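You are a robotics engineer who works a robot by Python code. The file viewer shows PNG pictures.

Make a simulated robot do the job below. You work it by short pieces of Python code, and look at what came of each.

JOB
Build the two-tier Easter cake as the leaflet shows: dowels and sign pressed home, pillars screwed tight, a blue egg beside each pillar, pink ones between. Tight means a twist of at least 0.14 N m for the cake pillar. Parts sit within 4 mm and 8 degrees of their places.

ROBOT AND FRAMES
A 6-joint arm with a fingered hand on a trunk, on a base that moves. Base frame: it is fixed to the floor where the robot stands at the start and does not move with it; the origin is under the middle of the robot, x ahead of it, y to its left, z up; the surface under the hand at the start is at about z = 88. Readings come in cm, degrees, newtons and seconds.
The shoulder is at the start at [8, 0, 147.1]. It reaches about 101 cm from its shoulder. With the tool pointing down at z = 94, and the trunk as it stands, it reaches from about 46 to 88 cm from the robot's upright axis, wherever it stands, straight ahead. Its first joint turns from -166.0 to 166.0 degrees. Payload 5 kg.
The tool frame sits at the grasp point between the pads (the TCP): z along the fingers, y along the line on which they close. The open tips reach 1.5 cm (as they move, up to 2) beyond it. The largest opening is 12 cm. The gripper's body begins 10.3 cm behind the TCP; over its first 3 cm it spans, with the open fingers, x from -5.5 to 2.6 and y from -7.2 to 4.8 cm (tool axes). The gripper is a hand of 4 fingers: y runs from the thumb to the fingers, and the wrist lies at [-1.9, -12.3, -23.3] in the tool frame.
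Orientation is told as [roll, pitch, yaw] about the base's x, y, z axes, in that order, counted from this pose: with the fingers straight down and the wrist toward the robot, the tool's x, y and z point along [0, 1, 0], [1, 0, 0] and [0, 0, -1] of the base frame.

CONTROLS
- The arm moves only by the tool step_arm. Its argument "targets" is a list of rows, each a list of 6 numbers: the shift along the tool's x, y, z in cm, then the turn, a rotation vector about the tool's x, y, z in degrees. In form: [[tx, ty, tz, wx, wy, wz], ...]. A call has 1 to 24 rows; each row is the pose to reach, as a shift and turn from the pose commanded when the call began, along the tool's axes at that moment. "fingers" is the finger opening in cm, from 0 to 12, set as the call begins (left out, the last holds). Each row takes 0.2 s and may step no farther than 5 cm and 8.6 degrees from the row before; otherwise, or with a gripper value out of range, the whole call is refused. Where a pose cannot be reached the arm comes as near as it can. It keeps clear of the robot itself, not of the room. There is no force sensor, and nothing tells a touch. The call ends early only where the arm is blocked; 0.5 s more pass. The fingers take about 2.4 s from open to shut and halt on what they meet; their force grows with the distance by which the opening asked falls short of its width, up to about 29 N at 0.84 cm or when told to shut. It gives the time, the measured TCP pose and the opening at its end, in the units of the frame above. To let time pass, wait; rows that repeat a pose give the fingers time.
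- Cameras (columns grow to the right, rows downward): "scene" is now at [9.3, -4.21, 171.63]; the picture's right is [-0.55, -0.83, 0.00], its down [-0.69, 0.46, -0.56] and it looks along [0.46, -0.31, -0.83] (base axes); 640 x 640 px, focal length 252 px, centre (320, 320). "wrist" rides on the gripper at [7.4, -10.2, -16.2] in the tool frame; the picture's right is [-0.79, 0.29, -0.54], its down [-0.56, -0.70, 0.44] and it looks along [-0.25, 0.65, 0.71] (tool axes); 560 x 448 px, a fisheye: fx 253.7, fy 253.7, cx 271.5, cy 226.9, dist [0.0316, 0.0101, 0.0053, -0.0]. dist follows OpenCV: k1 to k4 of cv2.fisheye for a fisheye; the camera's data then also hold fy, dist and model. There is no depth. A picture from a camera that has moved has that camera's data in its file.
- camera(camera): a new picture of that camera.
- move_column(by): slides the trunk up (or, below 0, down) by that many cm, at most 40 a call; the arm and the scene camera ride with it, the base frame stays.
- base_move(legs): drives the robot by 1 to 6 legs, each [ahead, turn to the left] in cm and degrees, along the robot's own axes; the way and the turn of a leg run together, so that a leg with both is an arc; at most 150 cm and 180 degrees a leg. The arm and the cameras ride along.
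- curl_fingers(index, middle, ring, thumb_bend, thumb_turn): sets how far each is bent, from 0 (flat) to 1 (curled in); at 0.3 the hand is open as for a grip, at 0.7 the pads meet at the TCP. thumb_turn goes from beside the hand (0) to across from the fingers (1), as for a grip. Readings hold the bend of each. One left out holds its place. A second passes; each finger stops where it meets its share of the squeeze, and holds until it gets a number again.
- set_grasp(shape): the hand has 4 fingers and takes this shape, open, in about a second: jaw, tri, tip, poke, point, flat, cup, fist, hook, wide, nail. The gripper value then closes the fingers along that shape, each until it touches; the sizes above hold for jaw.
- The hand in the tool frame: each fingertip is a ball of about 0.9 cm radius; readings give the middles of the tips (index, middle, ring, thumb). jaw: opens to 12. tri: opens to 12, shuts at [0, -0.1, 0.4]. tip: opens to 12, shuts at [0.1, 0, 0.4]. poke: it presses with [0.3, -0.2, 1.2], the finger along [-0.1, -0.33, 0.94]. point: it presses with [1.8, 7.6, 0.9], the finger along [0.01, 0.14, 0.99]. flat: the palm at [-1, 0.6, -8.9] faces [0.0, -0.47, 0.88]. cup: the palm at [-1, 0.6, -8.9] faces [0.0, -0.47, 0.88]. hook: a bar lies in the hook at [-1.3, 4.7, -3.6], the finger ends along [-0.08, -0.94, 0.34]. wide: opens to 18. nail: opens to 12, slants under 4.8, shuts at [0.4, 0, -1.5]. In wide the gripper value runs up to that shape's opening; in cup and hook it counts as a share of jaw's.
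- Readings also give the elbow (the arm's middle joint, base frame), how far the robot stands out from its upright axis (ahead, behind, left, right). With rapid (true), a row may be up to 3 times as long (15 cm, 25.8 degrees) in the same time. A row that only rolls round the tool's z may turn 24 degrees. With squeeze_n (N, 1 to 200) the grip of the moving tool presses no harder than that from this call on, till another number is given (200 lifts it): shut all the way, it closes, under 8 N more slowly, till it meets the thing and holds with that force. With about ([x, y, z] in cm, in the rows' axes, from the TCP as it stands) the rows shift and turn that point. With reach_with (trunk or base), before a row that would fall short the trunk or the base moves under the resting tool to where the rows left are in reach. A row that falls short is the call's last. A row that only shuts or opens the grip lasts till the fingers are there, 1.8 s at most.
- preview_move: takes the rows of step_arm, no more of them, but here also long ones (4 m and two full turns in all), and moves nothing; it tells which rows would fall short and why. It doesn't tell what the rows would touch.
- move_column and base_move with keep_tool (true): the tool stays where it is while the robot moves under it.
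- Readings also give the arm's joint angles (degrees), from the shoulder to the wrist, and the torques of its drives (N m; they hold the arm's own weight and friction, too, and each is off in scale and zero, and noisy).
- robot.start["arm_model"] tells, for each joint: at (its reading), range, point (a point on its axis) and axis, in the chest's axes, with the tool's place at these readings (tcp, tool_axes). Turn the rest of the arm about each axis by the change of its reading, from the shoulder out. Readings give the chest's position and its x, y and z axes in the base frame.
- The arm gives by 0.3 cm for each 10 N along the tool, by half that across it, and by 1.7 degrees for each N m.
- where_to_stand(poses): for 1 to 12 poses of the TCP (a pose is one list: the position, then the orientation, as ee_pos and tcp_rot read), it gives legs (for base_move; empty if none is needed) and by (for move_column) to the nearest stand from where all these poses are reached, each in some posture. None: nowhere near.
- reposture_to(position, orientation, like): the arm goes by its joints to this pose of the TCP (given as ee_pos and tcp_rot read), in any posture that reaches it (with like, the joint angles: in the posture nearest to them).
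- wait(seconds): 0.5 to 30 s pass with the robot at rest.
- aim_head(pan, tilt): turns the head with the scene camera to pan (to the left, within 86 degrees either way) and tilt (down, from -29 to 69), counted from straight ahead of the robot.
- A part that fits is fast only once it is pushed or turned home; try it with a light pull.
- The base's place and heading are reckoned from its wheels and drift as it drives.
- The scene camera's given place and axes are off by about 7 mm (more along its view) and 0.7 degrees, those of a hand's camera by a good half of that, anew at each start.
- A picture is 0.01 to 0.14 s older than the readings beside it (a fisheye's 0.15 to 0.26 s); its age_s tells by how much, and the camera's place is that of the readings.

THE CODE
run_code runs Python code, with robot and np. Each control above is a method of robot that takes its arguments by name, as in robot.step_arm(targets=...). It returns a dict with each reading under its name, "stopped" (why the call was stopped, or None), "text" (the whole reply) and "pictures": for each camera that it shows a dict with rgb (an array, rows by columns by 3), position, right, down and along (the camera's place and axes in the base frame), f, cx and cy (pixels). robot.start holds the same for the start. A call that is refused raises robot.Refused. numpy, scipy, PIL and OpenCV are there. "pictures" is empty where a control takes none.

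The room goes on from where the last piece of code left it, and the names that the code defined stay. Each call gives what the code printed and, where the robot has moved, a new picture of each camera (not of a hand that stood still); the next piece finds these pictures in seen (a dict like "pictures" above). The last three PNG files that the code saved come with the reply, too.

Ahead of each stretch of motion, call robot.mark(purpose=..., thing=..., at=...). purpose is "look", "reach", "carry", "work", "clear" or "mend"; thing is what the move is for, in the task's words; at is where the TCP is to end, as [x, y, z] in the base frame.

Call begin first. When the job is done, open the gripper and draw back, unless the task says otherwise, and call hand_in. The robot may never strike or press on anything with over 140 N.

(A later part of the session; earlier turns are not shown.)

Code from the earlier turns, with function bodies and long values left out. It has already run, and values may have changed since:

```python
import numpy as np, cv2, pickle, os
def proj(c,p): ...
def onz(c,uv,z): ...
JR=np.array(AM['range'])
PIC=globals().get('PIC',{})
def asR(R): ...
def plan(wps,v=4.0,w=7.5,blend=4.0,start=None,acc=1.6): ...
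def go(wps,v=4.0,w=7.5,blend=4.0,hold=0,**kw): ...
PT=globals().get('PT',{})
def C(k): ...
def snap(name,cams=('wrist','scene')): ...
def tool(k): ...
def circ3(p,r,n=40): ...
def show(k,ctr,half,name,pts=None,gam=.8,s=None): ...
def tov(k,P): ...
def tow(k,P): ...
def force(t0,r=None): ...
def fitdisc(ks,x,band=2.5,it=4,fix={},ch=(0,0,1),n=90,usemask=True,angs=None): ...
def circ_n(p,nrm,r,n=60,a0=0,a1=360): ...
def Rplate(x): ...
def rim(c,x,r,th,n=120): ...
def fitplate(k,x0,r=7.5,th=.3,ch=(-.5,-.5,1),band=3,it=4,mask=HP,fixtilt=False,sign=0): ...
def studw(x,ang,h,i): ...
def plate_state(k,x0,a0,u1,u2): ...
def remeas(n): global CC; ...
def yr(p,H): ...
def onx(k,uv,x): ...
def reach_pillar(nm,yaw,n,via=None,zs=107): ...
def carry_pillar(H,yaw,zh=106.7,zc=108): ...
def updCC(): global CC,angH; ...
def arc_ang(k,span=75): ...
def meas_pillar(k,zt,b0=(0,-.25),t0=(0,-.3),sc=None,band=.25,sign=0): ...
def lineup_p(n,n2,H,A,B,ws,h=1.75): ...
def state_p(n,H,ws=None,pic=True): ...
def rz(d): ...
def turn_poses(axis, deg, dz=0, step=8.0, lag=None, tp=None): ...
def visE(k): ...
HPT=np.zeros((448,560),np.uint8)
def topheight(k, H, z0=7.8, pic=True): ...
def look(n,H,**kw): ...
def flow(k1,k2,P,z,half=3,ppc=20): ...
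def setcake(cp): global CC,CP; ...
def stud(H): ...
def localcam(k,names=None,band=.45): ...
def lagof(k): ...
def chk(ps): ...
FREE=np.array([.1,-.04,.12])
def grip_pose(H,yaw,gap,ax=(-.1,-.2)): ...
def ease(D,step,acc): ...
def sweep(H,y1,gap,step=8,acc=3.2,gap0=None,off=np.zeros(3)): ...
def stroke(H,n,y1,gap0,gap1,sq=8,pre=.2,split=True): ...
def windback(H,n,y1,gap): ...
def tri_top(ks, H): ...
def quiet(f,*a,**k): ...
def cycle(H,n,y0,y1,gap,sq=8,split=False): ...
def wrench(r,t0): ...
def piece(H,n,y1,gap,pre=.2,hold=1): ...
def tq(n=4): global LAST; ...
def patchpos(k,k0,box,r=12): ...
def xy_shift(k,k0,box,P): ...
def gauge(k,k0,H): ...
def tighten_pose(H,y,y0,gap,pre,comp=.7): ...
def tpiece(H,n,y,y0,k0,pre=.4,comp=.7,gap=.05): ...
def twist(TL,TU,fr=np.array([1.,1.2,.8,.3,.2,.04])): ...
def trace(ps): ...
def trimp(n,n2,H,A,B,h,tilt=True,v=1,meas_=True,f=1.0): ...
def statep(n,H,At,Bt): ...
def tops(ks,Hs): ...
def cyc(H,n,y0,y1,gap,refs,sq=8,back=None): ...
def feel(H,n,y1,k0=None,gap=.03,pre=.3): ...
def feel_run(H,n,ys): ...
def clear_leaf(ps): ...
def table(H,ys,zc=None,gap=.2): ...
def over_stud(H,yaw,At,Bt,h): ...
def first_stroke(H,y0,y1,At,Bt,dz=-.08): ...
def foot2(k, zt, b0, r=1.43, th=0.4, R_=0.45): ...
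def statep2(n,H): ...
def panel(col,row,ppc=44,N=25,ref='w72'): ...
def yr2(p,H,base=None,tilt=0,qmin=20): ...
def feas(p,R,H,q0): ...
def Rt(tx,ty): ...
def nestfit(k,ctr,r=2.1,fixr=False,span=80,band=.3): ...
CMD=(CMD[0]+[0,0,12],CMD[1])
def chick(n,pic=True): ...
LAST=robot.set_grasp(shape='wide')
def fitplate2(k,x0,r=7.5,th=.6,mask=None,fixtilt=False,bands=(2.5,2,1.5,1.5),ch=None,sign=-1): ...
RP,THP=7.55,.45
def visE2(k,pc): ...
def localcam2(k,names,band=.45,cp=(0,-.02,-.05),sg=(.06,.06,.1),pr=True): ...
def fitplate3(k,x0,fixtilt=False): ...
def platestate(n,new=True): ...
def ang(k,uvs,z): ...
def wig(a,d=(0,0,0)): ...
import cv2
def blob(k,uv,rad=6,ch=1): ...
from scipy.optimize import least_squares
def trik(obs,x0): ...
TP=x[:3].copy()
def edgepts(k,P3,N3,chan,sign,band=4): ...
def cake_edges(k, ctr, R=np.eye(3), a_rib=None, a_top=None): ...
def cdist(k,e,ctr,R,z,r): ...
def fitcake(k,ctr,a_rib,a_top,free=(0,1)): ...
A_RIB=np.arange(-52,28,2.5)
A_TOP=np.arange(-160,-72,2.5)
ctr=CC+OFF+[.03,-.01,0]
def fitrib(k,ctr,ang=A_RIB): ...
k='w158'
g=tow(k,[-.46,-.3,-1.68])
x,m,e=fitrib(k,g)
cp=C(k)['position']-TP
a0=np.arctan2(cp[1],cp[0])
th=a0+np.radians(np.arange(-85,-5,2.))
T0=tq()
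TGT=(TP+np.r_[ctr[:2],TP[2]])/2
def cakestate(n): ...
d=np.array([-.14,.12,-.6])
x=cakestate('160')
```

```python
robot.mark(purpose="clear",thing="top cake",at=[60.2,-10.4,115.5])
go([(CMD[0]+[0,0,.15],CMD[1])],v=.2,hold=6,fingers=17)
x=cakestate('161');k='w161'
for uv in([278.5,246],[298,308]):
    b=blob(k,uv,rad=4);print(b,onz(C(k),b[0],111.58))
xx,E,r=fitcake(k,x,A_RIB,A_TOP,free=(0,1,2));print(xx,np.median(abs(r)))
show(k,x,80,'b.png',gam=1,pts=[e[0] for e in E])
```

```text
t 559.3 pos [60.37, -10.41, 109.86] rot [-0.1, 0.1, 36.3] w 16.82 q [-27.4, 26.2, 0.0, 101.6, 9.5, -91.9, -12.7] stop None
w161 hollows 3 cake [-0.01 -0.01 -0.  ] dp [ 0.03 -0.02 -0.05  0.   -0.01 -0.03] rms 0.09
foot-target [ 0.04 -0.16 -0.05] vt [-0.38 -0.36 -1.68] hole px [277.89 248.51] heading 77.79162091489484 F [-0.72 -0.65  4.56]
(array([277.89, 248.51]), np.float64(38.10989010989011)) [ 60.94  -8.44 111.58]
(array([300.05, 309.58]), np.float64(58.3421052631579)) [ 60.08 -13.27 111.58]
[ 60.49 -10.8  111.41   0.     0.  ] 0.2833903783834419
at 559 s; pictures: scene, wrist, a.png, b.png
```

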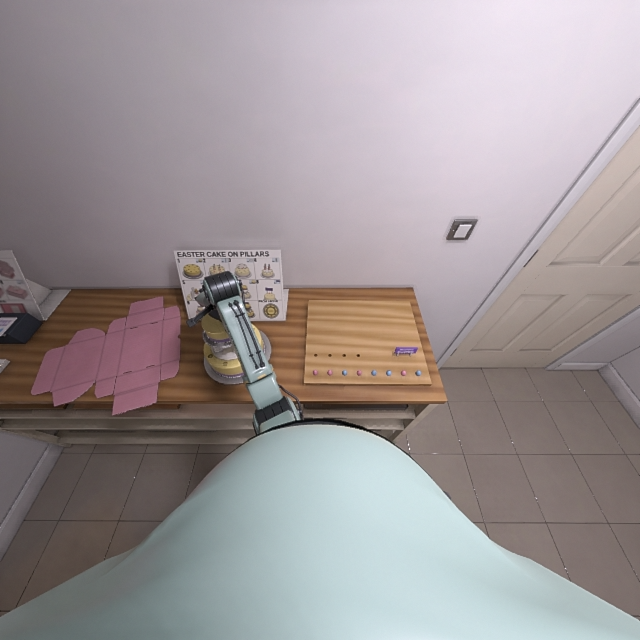

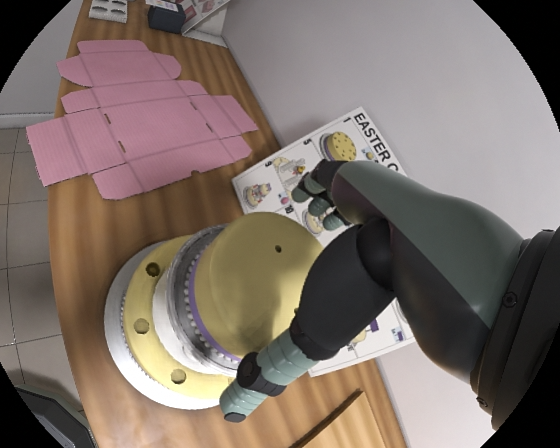

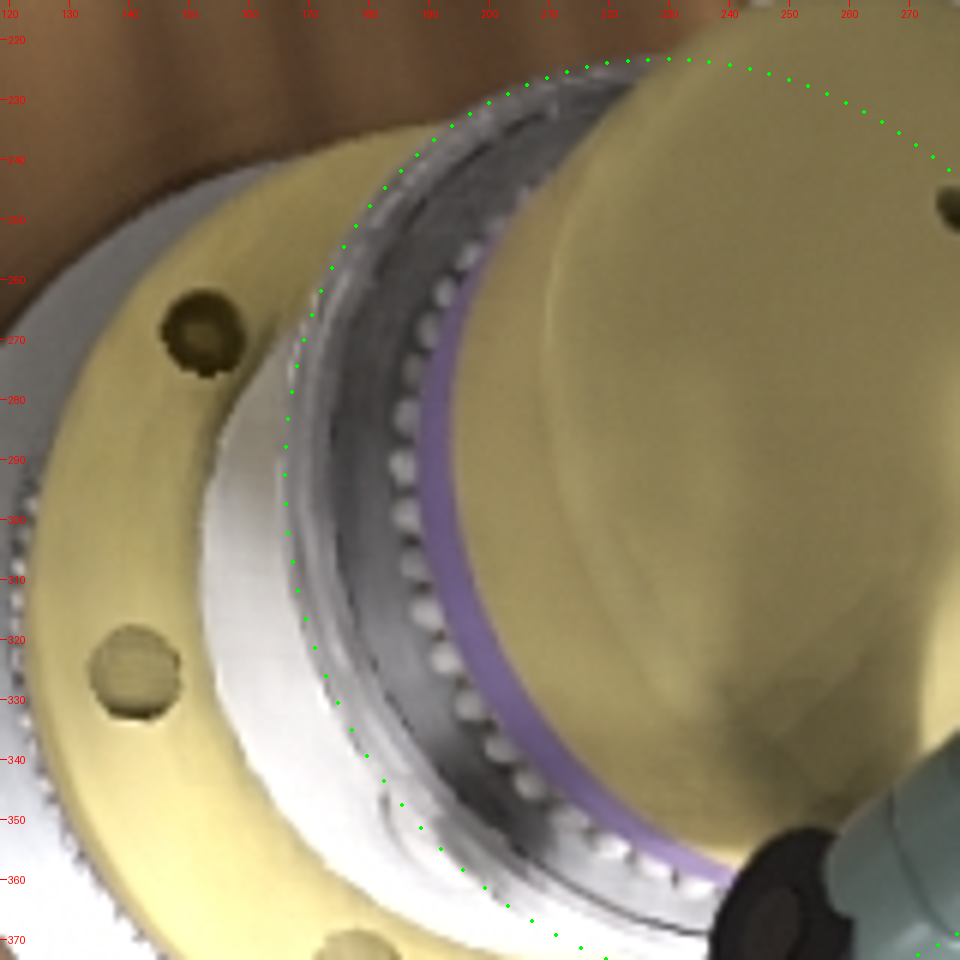

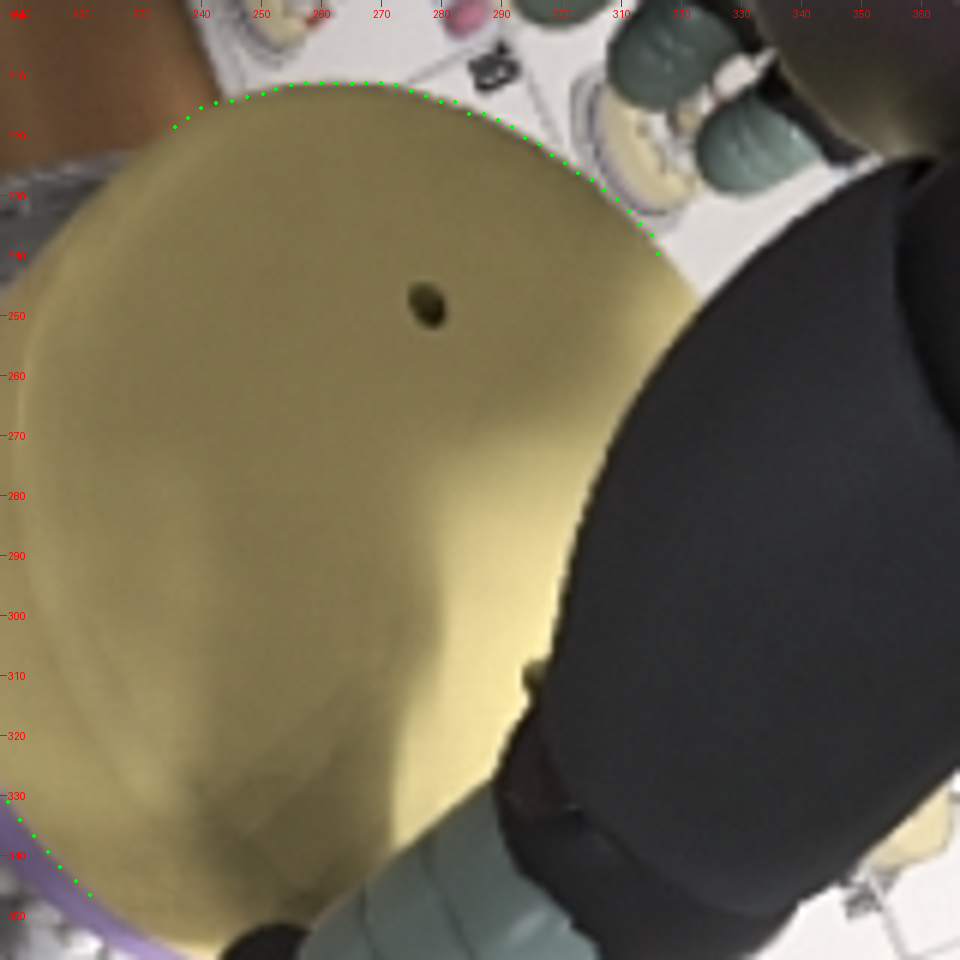

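```python
k='w161';g0=onz(C(k),[277.89,248.51],111.48);g1=onz(C(k),[296.8,311],111.48);print(g0,g1,np.linalg.norm(g0-g1),np.degrees(np.arctan2(*(g0-g1)[[1,0]])))
PT['g0']=g0;PT['g1']=g1
S0=np.array([50,-76.5,94])
ks=[]
for k in PIC:
    try:
        a=proj(C(k),S0);d=np.linalg.norm(C(k)['position']-S0)
        if k[0]=='w' and d<50 and 5<a[0]<555 and 5<a[1]<443:
            im=C(k)['rgb'].astype(int);u,v=int(a[0]),int(a[1]);W=im[max(0,v-50):v+50,max(0,u-50):u+50];m=((W[...,2]-W[...,1])>22)&((W[...,0]-W[...,1])>5)&(W[...,2]>W[...,0])
            ks.append((k,round(d),a.round(),m.sum()))
    except: pass
for t in ks: print(t)
```

```text
[ 61.04  -8.43 111.48] [ 59.82 -13.24 111.48] 4.958488906703828 75.82697496392501
('w1', 39, array([209., 382.]), np.int64(364))
('w11', 45, array([421., 305.]), np.int64(0))
('w12', 45, array([423., 306.]), np.int64(0))
('w16', 41, array([387., 239.]), np.int64(0))
('w20', 33, array([391., 369.]), np.int64(771))
('w47', 34, array([386., 442.]), np.int64(1188))
('w48', 34, array([386., 442.]), np.int64(1177))
('w76', 24, array([312., 381.]), np.int64(1559))
('w77', 25, array([312., 381.]), np.int64(1970))
('w107', 24, array([294., 326.]), np.int64(379))
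('w108', 24, array([297., 325.]), np.int64(456))
('w109', 24, array([297., 325.]), np.int64(473))
('w126', 42, array([424., 291.]), np.int64(0))
('w127', 42, array([424., 292.]), np.int64(0))
('w128', 42, array([419., 254.]), np.int64(0))
('w129', 41, array([437., 245.]), np.int64(0))
('w130', 41, array([437., 245.]), np.int64(0))
('w131', 47, array([385., 279.]), np.int64(149))
('w132', 47, array([385., 278.]), np.int64(152))
at 559 s; pictures: none, as the robot has not moved
```

```python
for i,k in enumerate(['w77','w20','w1']):
    show(k,S0-[0,0,1],[62,48,40][i],'abc'[i]+'.png',gam=.8)
```

```text
at 559 s; pictures: a.png, b.png, c.png
```

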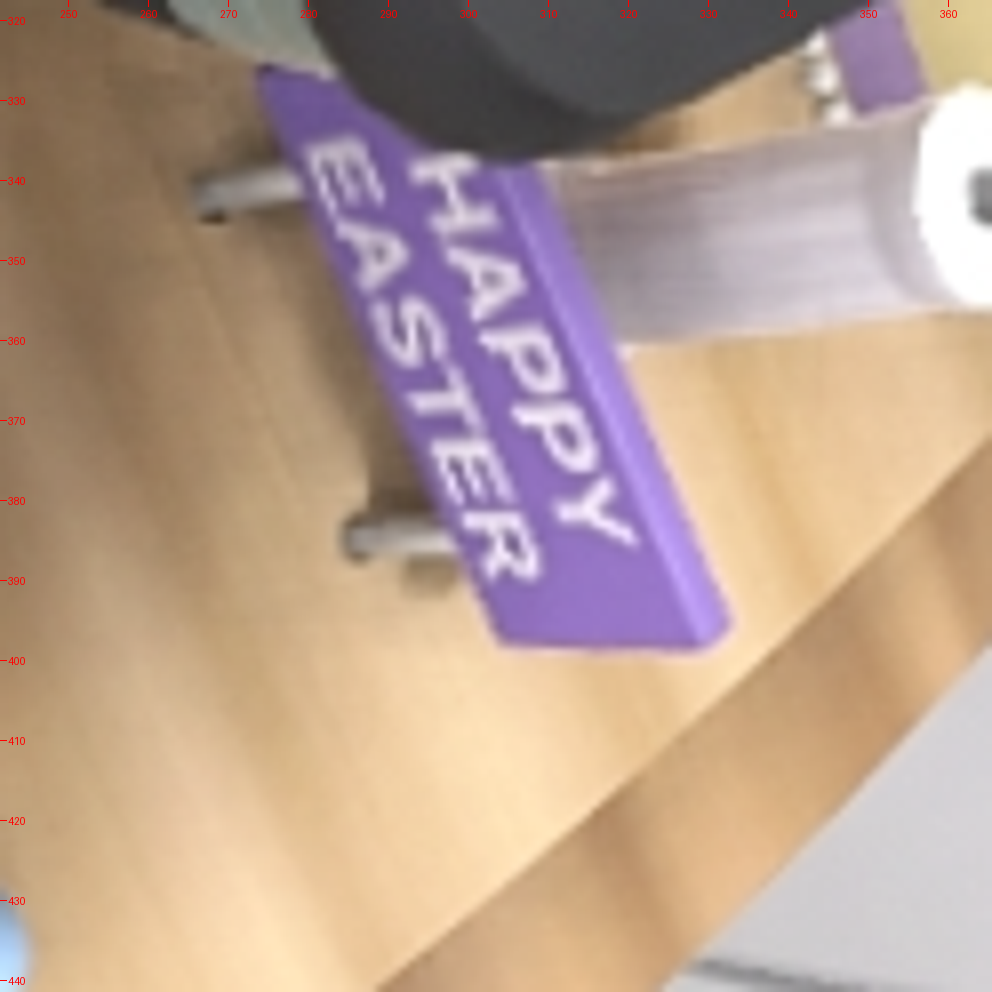

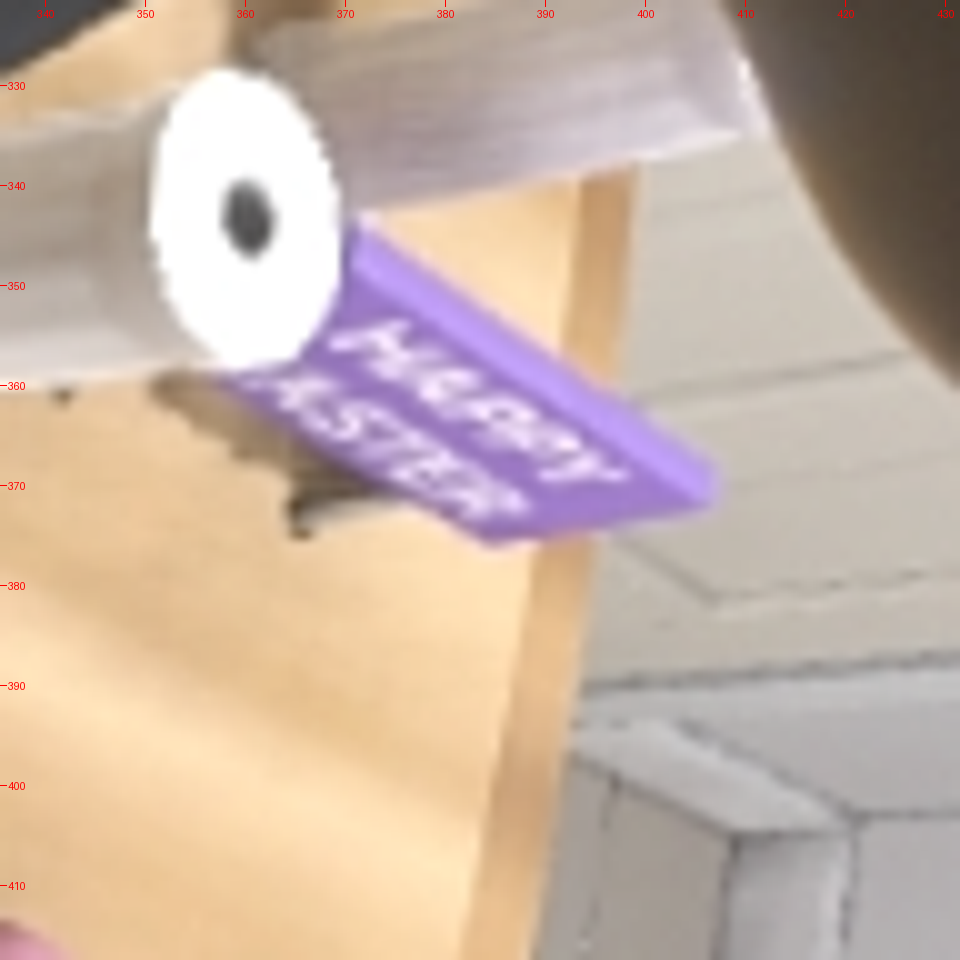

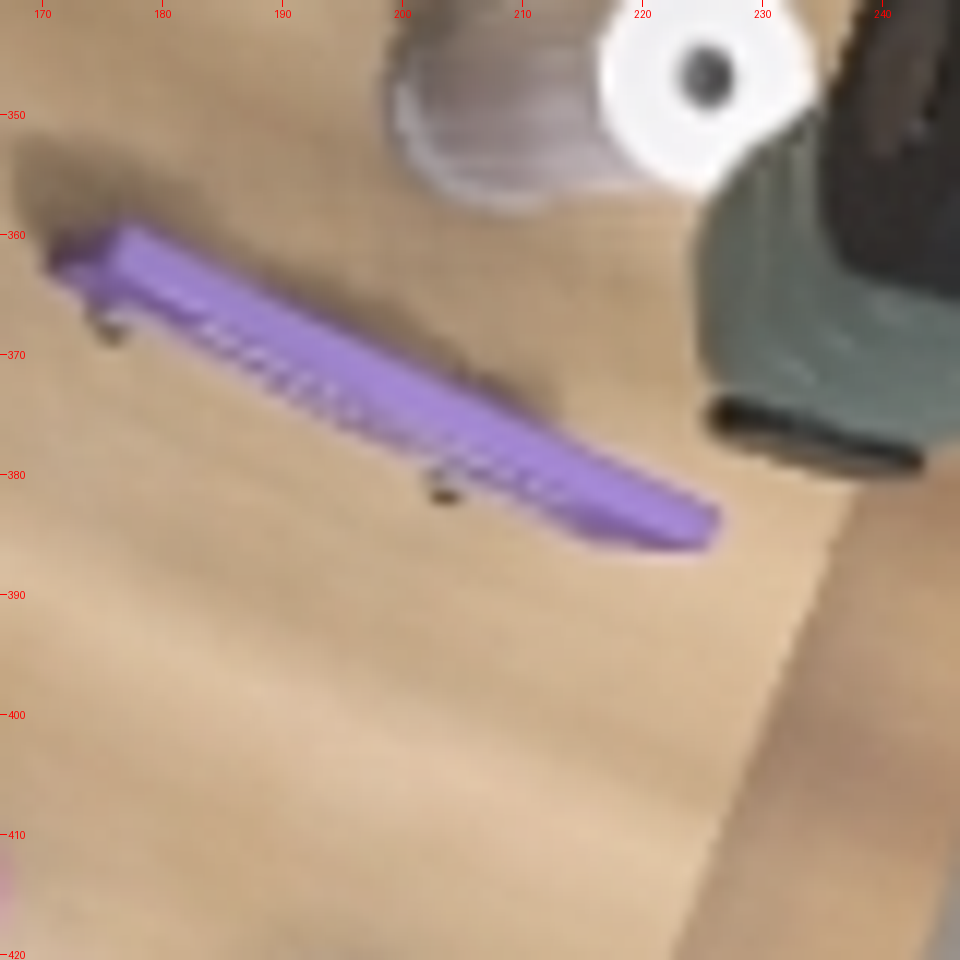

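```python
for i,k in enumerate(['w109','w47','w76']):
    show(k,S0-[0,0,1],[70,48,62][i],'abc'[i]+'.png',gam=.8)
```

```text
at 559 s; pictures: a.png, b.png, c.png
```

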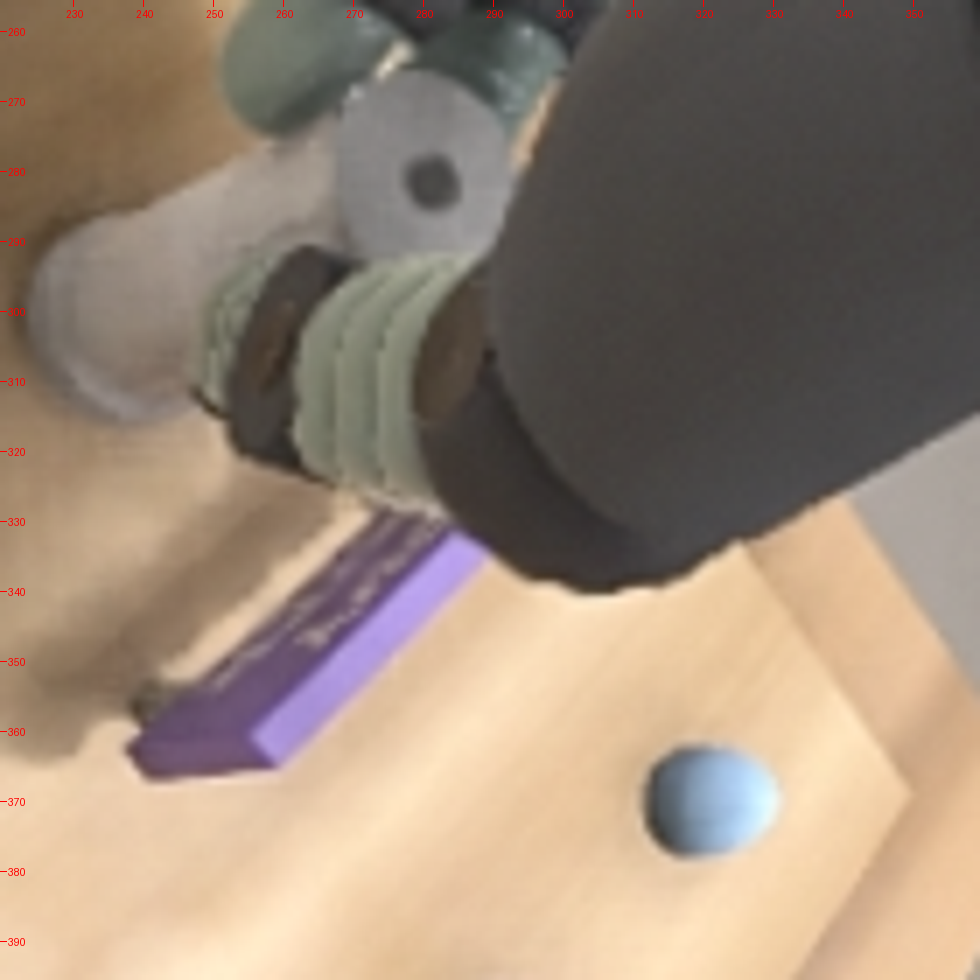

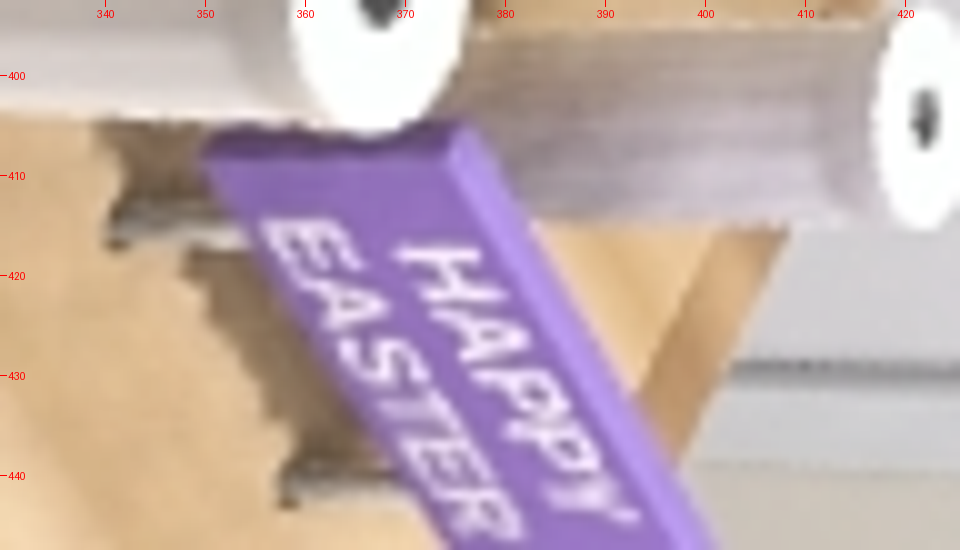

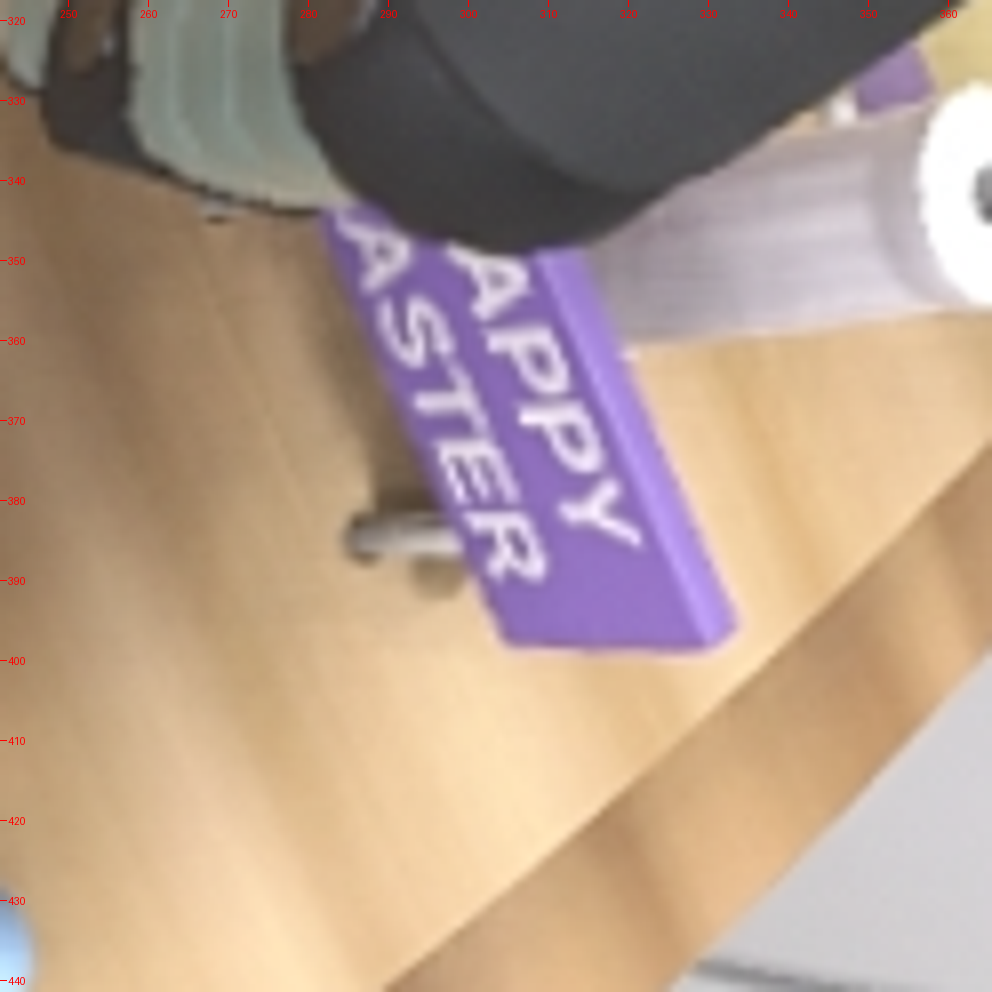

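```python
def signpt(x,name):
    cx,cy,phi,W,T,zt,zb,lean=x[:8];u=np.array([np.cos(np.radians(phi)),np.sin(np.radians(phi)),0]);n=np.array([u[1],-u[0],0]);up=np.array([0,0,1.])+np.radians(lean)*n
    o=np.array([cx,cy,89.53])
    if name in('sL','sR'): return o+u*2.475*(1 if name[1]=='L' else -1)
    return o+u*W/2*(1 if name[1]=='L' else -1)+n*T/2*(-1 if name[0]=='F' else 1)+up*((zt if name[2]=='t' else zb)-89.53)
SO={'w77':{'FRb':(303.8,398.3),'FRt':(329.7,399.2),'BRt':(333.3,395.5),'sL':(268,342.2),'sR':(286.8,385.3)},
'w20':{'FRb':(384.6,376.3),'FRt':(406,372),'BRt':(407.8,368.6),'sR':(365.7,372.8)},
'w1':{'BLt':(177.3,358.8),'FLt':(175.3,362.7),'FLb':(170,362.8),'FRt':(225.3,386.4),'BRt':(226.8,383.1),'FRb':(215.5,385.6)},
'w109':{'BLt':(255,360.3),'FLt':(259.3,364.9),'BLb':(237.3,362.3),'FLb':(241,367)},
'w47':{'FLt':(374.3,408.3),'BLt':(376,404.5),'FLb':(349.7,408.3),'sL':(341.7,415),'sR':(358.7,441)}}
kk=list(SO)
def f(x):
    r=[]
    for i,k in enumerate(kk):
        o=x[8+3*i:11+3*i]
        for n,uv in SO[k].items(): r+=list((np.array(proj(C(k),signpt(x,n)+o))-uv)/.4)
        r+=list(o/(.12 if k!='w1' else .4))
    return np.array(r)
s=least_squares(f,np.r_[50,-76.5,82,8,.6,95.5,92,0,np.zeros(15)]);SX=s.x;print(SX[:8]);print(SX[8:].reshape(-1,3));print(np.sqrt((s.fun**2).mean()))
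print(np.sqrt(np.diag(np.linalg.inv(s.jac.T@s.jac)))[:8])
```

```text
[ 50.39 -74.7   82.06   7.88   0.52  94.91  91.62   3.88]
[[-0.01  0.    0.1 ]
 [ 0.01 -0.06  0.04]
 [ 0.    0.05  0.12]
 [-0.01  0.06  0.  ]
 [ 0.01 -0.    0.05]]
0.6589935221642634
[0.07 0.07 0.25 0.05 0.02 0.04 0.04 0.31]
at 559 s; pictures: none, as the robot has not moved
```

```python
for H in (150.3,153,155.5):
    print(H,'pick',yr2(np.array([50.6,-75.5,94.3]),H),[(z,yr2(np.array([60.4,-11.5,z]),H)) for z in(115,117,119,121)])
q0=LAST['joint angles']
for H in (150.3,153,155.5):
    print(H,[ (z,)+tuple(np.round(t,0) if i else round(t,1) for i,t in enumerate(feas(np.array([60.4,-11.5,z]),asR(-14),H,[-35,30,0,110,-20,-100,30]))) for z in (116,119,121)])
print(type(HPT), getattr(HPT,'shape',None), JR)
k='w109'
pts=[]
for sx in(0,1.0,1.8):
    for x_ in(-2.475,2.475):
        print(sx,x_,[np.round(proj(C(k),tow(k,[sx+x_,-.19,z]))) for z in(2.5,4,5.7)])
        pts.append(np.array([proj(C(k),tow(k,[sx+x_,-.19,z])) for z in np.arange(2.4,5.8,.25)]))
cand=[k for k in PIC if k[0]=='w']
print(cand[-110:])
show(k,tow(k,[0,0,3]),70,'a.png',pts=pts)
```

```text
150.3 pick [-164, 68] [(115, [-36, 96]), (117, [-32, 88]), (119, [-24, 84]), (121, [-16, 76])]
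153 pick [-156, 60] [(115, [-44, 104]), (117, [-40, 96]), (119, [-32, 92]), (121, [-28, 84])]
155.5 pick [-152, 52] [(115, [-52, 108]), (117, [-44, 104]), (119, [-40, 96]), (121, [-36, 92])]
150.3 [(116, np.float64(9.1), array([ -38.,   32.,    0.,  104.,  -26., -106.,   31.])), (119, np.float64(5.6), array([ -38.,   34.,    0.,  105.,  -27., -109.,   29.])), (121, np.float64(3.3), array([ -38.,   36.,    0.,  106.,  -27., -112.,   28.]))]
153 [(116, np.float64(12.4), array([ -38.,   29.,    0.,  103.,  -26., -103.,   33.])), (119, np.float64(8.8), array([ -38.,   32.,    0.,  104.,  -26., -106.,   31.])), (121, np.float64(6.4), array([ -38.,   34.,    0.,  105.,  -27., -109.,   29.]))]
155.5 [(116, np.float64(15.5), array([-38.,  27.,   0., 101., -26., -99.,  34.])), (119, np.float64(11.8), array([ -38.,   30.,    0.,  103.,  -26., -103.,   32.])), (121, np.float64(9.4), array([ -38.,   32.,    0.,  104.,  -26., -106.,   31.]))]
<class 'numpy.ndarray'> (448, 560) [[-164.  164.]
 [ -66.  124.]
 [   0.    0.]
 [   2.  147.]
 [-164.  164.]
 [-115.  115.]
 [-172.  172.]]
0 -2.475 [array([278., 302.]), array([269., 305.]), array([260., 308.])]
0 2.475 [array([232., 274.]), array([225., 279.]), array([218., 284.])]
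1.0 -2.475 [array([269., 296.]), array([261., 300.]), array([252., 304.])]
1.0 2.475 [array([223., 268.]), array([216., 273.]), array([209., 278.])]
1.8 -2.475 [array([262., 292.]), array([254., 296.]), array([245., 300.])]
1.8 2.475 [array([215., 263.]), array([209., 268.]), array([202., 274.])]
['w73', 'w74', 'w75', 'w76', 'w77', 'w78', 'w79', 'w80', 'w81', 'w82', 'w83', 'w84', 'w85a', 'w85b', 'w86a', 'w86b', 'w87a', 'w87b', 'w88a', 'w88b', 'w89_0', 'w89_1', 'w89_2', 'w89_3', 'w89_4', 'w89_5', 'w90', 'w91', 'w92', 'w93', 'w94', 'w95', 'w96', 'w97', 'w98', 'w99', 'w100a', 'w100b', 'w101a', 'w101b', 'w102a', 'w102b', 'w103a', 'w103b', 'w104_0', 'w104_1', 'w104_2', 'w105', 'w106', 'w107', 'w108', 'w109', 'w110', 'w111', 'w112', 'w113', 'w114', 'w115', 'w116a', 'w116b', 'w117a', 'w117b', 'w118a', 'w118b', 'w119a', 'w119b', 'w120a', 'w120b', 'w121_0', 'w121_1', 'w122', 'w123', 'w124', 'w125', 'w126', 'w127', 'w128', 'w129', 'w130', 'w131', 'w132', 'w133', 'w134', 'w135', 'w136', 'w137', 'w138', 'w139', 'w140', 'w141', 'w142', 'w143', 'w144', 'w145', 'w146', 'w147', 'w148', 'w149', 'w150', 'w151', 'w152', 'w153', 'w154', 'w155', 'w156', 'w157', 'w158', 'w159', 'w160', 'w161']
at 559 s; pictures: a.png
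```

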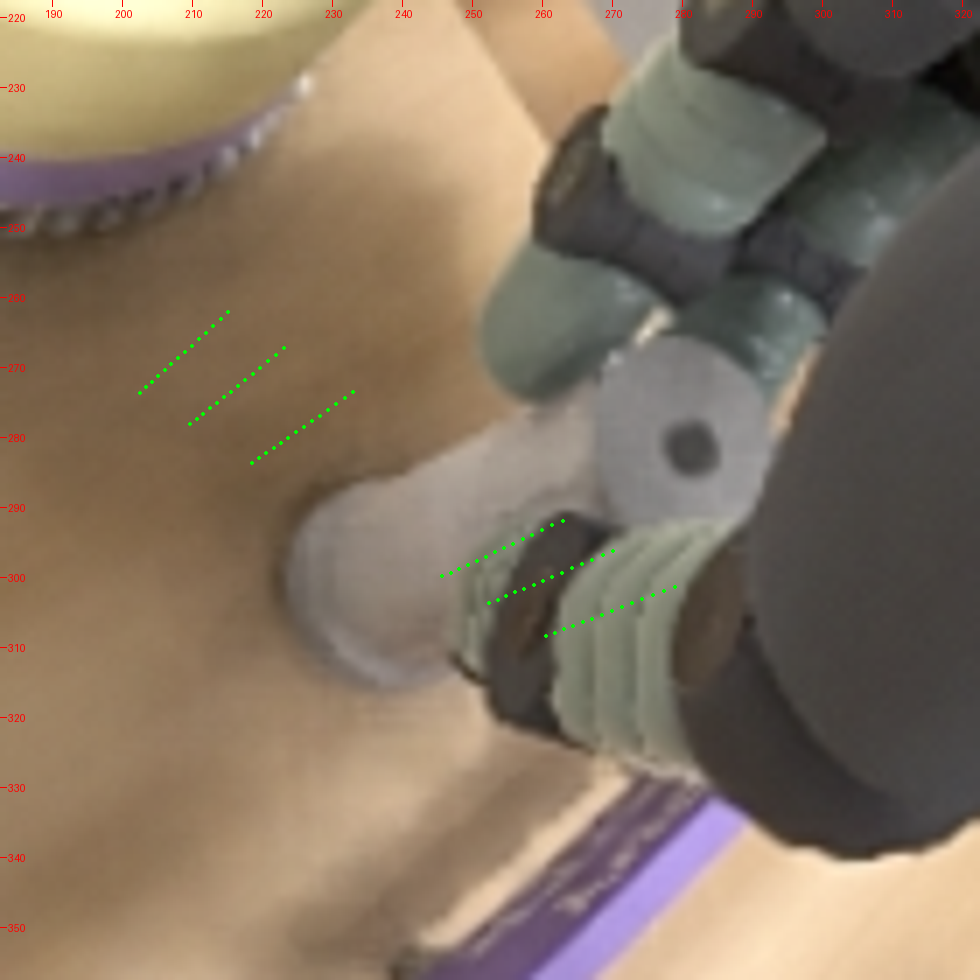

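```python
print(type(PIC['w109']), list(PIC['w109'].keys()))
import PIL.Image as Im
tiles=[]
names=['w2','w3','w4','w5','w6','w7','w8','w9','w10','w11','w12','w13','w14','w15','w16','w17','w18','w19','w20','w21']
names=[n for n in names if n in PIC]
for n in names:
    t=cv2.resize(PIC[n]['rgb'][220:360,190:330].copy(),None,fx=1.8,fy=1.8);cv2.putText(t,n,(3,15),0,.6,(255,0,0),2);tiles.append(t)
while len(tiles)%5: tiles.append(tiles[0]*0)
Im.fromarray(np.vstack([np.hstack(tiles[i:i+5]) for i in range(0,len(tiles),5)])).save('a.png')
```

```text
<class 'dict'> ['position', 'right', 'down', 'along', 'f', 'cx', 'cy', 'fy', 'dist', 'model', 'age_s', 'rgb', 'ee', 'rpy', 'tips', 'q', 'cam', 'head', 'raw', 'tp', 'tR']
at 559 s; pictures: a.png
```

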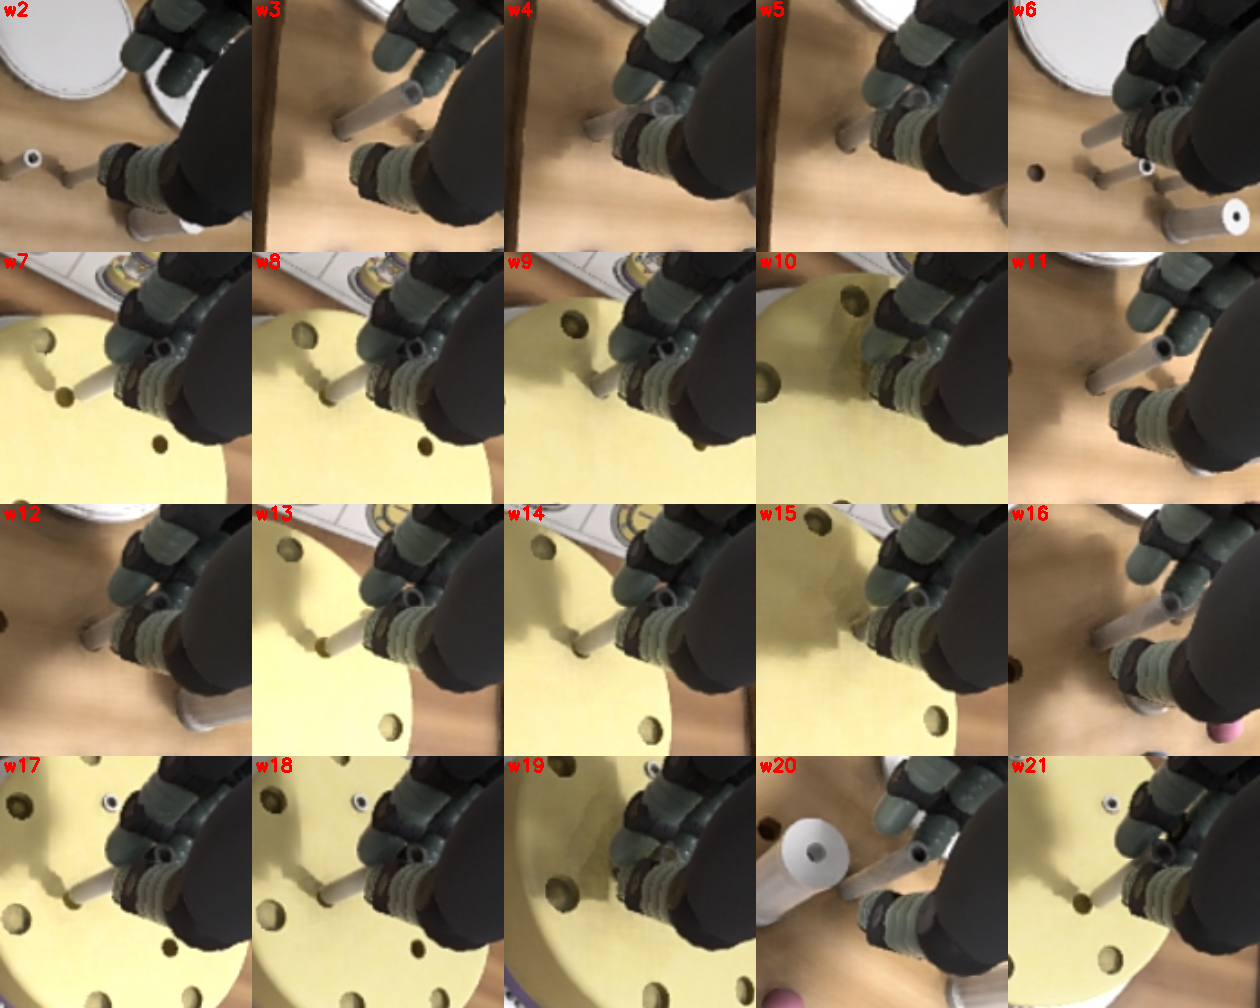

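```python
k='w13';print(PIC[k]['tips'],PIC['w7']['tips'],PIC['w21']['tips'])
pts=[]
for sx in(0,.8,1.4):
    for x_ in(-2.475,2.475):
        pts.append(np.array([proj(C(k),tow(k,[sx+x_,-.19,z])) for z in np.arange(2.7,6.3,.25)]))
show(k,tow(k,[0,0,3]),55,'a.png',pts=pts)
```

```text
[[ 1.09  0.96  0.43]
 [-1.17  1.07  0.54]
 [-3.3  -0.51 -7.75]
 [ 0.24 -0.93  0.35]] [[ 1.04  0.25  0.36]
 [-1.07  1.02  0.46]
 [-3.26 -0.48 -7.85]
 [ 0.   -0.86  0.34]] [[ 1.15  0.92  0.43]
 [-1.23  0.14  0.24]
 [-3.26 -0.53 -7.75]
 [-0.02 -1.01  0.16]]
at 559 s; pictures: a.png
```

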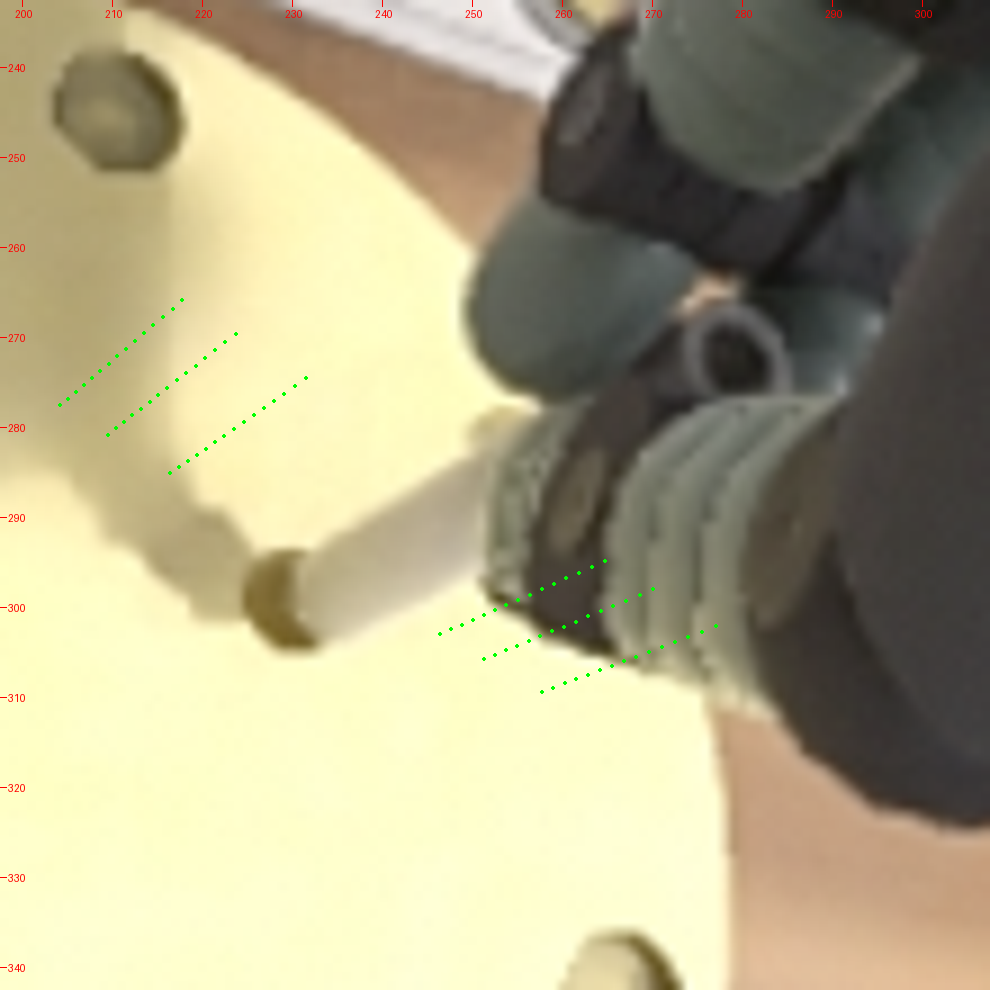

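```python
z0=LAST['chest position'][2]
LAST=robot.move_column(by=5.0);dz=LAST['chest position'][2]-z0;print(dz,LAST['ee_pos'],LAST['stopped'])
CMD=(CMD[0]+[0,0,dz],CMD[1])
robot.mark(purpose="reach",thing="sign",at=[50.5,-74.7,94.3])
LAST=robot.set_grasp(shape='tri');print(LAST['ee_pos'],LAST['fingertips'])
snap('162');k='w162';localcam2(k,visE2(k,TP))
for h in('g0','g1'):
    b=blob(k,proj(C(k),PT[h]),rad=5);print(h,b,onz(C(k),b[0],111.48))
show(k,(g0+g1)/2,90,'a.png',gam=1,pts=[np.array([proj(C(k),PT[h]) for h in('g0','g1')])])
```

```text
5.019999999999982 [60.25, -10.35, 114.73] None
[60.24, -10.36, 114.78] [[1.17, 6.94, 0.37], [-1.08, 7.05, 0.41], [-3.36, -0.72, -6.16], [0.21, -6.98, 0.22]]
w162 hollows 3 cake [-0.03 -0.02  0.01] dp [ 0.06 -0.    0.01  0.01 -0.03 -0.04] rms 0.08
g0 (array([247.4, 269. ]), np.float64(29.801635991820042)) [ 61.04  -8.44 111.48]
g1 (array([261.78, 322.16]), np.float64(31.50744047619047)) [ 59.81 -13.3  111.48]
at 561 s; pictures: scene, wrist, a.png
```

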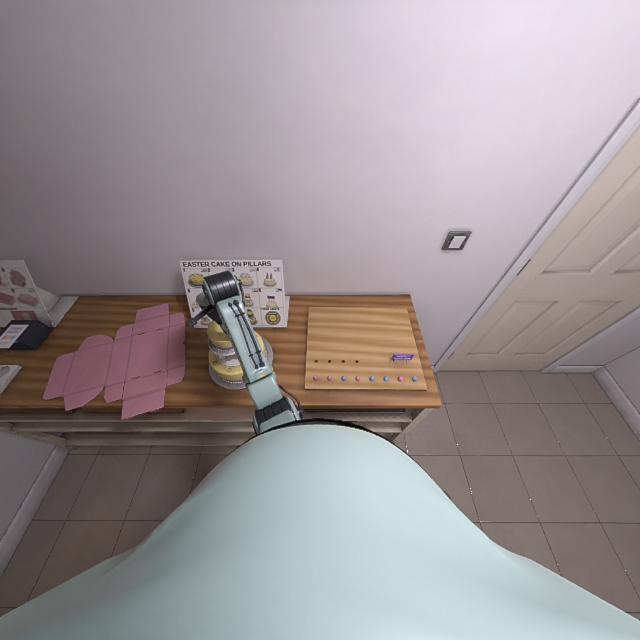

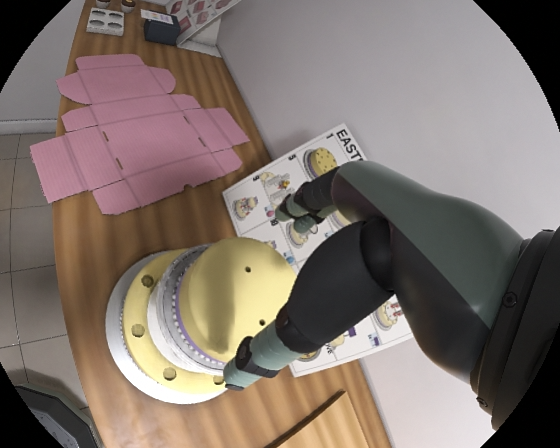

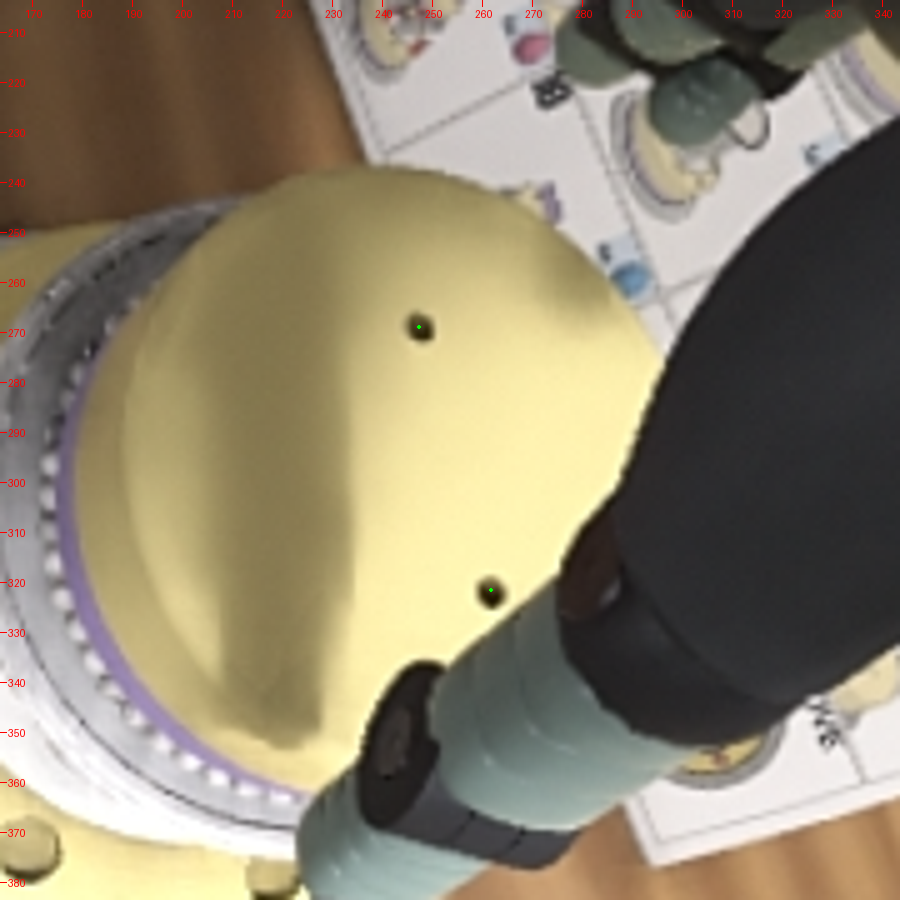

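```python
PT['g0']=np.array([61.04,-8.44,111.48]);PT['g1']=np.array([59.81,-13.30,111.48])
YS=SX[2]-90;Rs=asR(YS);ps_=np.array([SX[0],SX[1],94.4])+Rs[:,1]*.18+FREE+[0,0,.1]
wps=[(CMD[0]+[-2,-19,0],asR(24)),(ps_+[.5,5,7],asR(YS+3)),(ps_+[0,0,4],Rs),(ps_,Rs)]
ps=plan(wps,v=4,w=7.5,blend=3);print(len(ps));chk(ps);clear_leaf(ps)
print([tuple(p.round(1)) for p,R in ps[-6:]])
go(wps,v=4,w=7.5,blend=3,hold=2,fingers=3.5)
snap('163');k='w163';print(tool(k)[0],LAST['fingertips'])
NM=['FLt','FRt','BLt','BRt','FLb','FRb','BLb','sL','sR']
show(k,[SX[0],SX[1],93],65,'a.png',pts=[np.array([proj(C(k),signpt(SX,n)) for n in NM])])
```

```text
20
rows 20 err 0.00 step 7 margin 17 [ 41.  19.   0.  77.  25. -68. -44.]
leaflet [45.44 19.41 18.24 34.73 26.77 24.57 34.75 39.47 45.77]
[(np.float64(52.2), np.float64(-63.9), np.float64(103.6)), (np.float64(51.5), np.float64(-67.7), np.float64(102.3)), (np.float64(51.0), np.float64(-71.3), np.float64(100.7)), (np.float64(50.7), np.float64(-74.4), np.float64(98.3)), (np.float64(50.7), np.float64(-74.8), np.float64(95.7)), (np.float64(50.7), np.float64(-74.8), np.float64(94.6))]
t 566.0 pos [50.43, -75.04, 94.38] rot [0.1, -0.1, -7.7] w 3.53 q [41.7, 19.3, 0.0, 76.8, 25.2, -68.4, -44.4] stop None
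[ 50.47 -75.03  94.48] [[1.12, 2.59, 0.47], [-1.07, 2.71, 0.35], [-3.33, -0.79, -6.48], [0.08, -2.74, 0.4]]
at 566 s; pictures: scene, wrist, a.png
```

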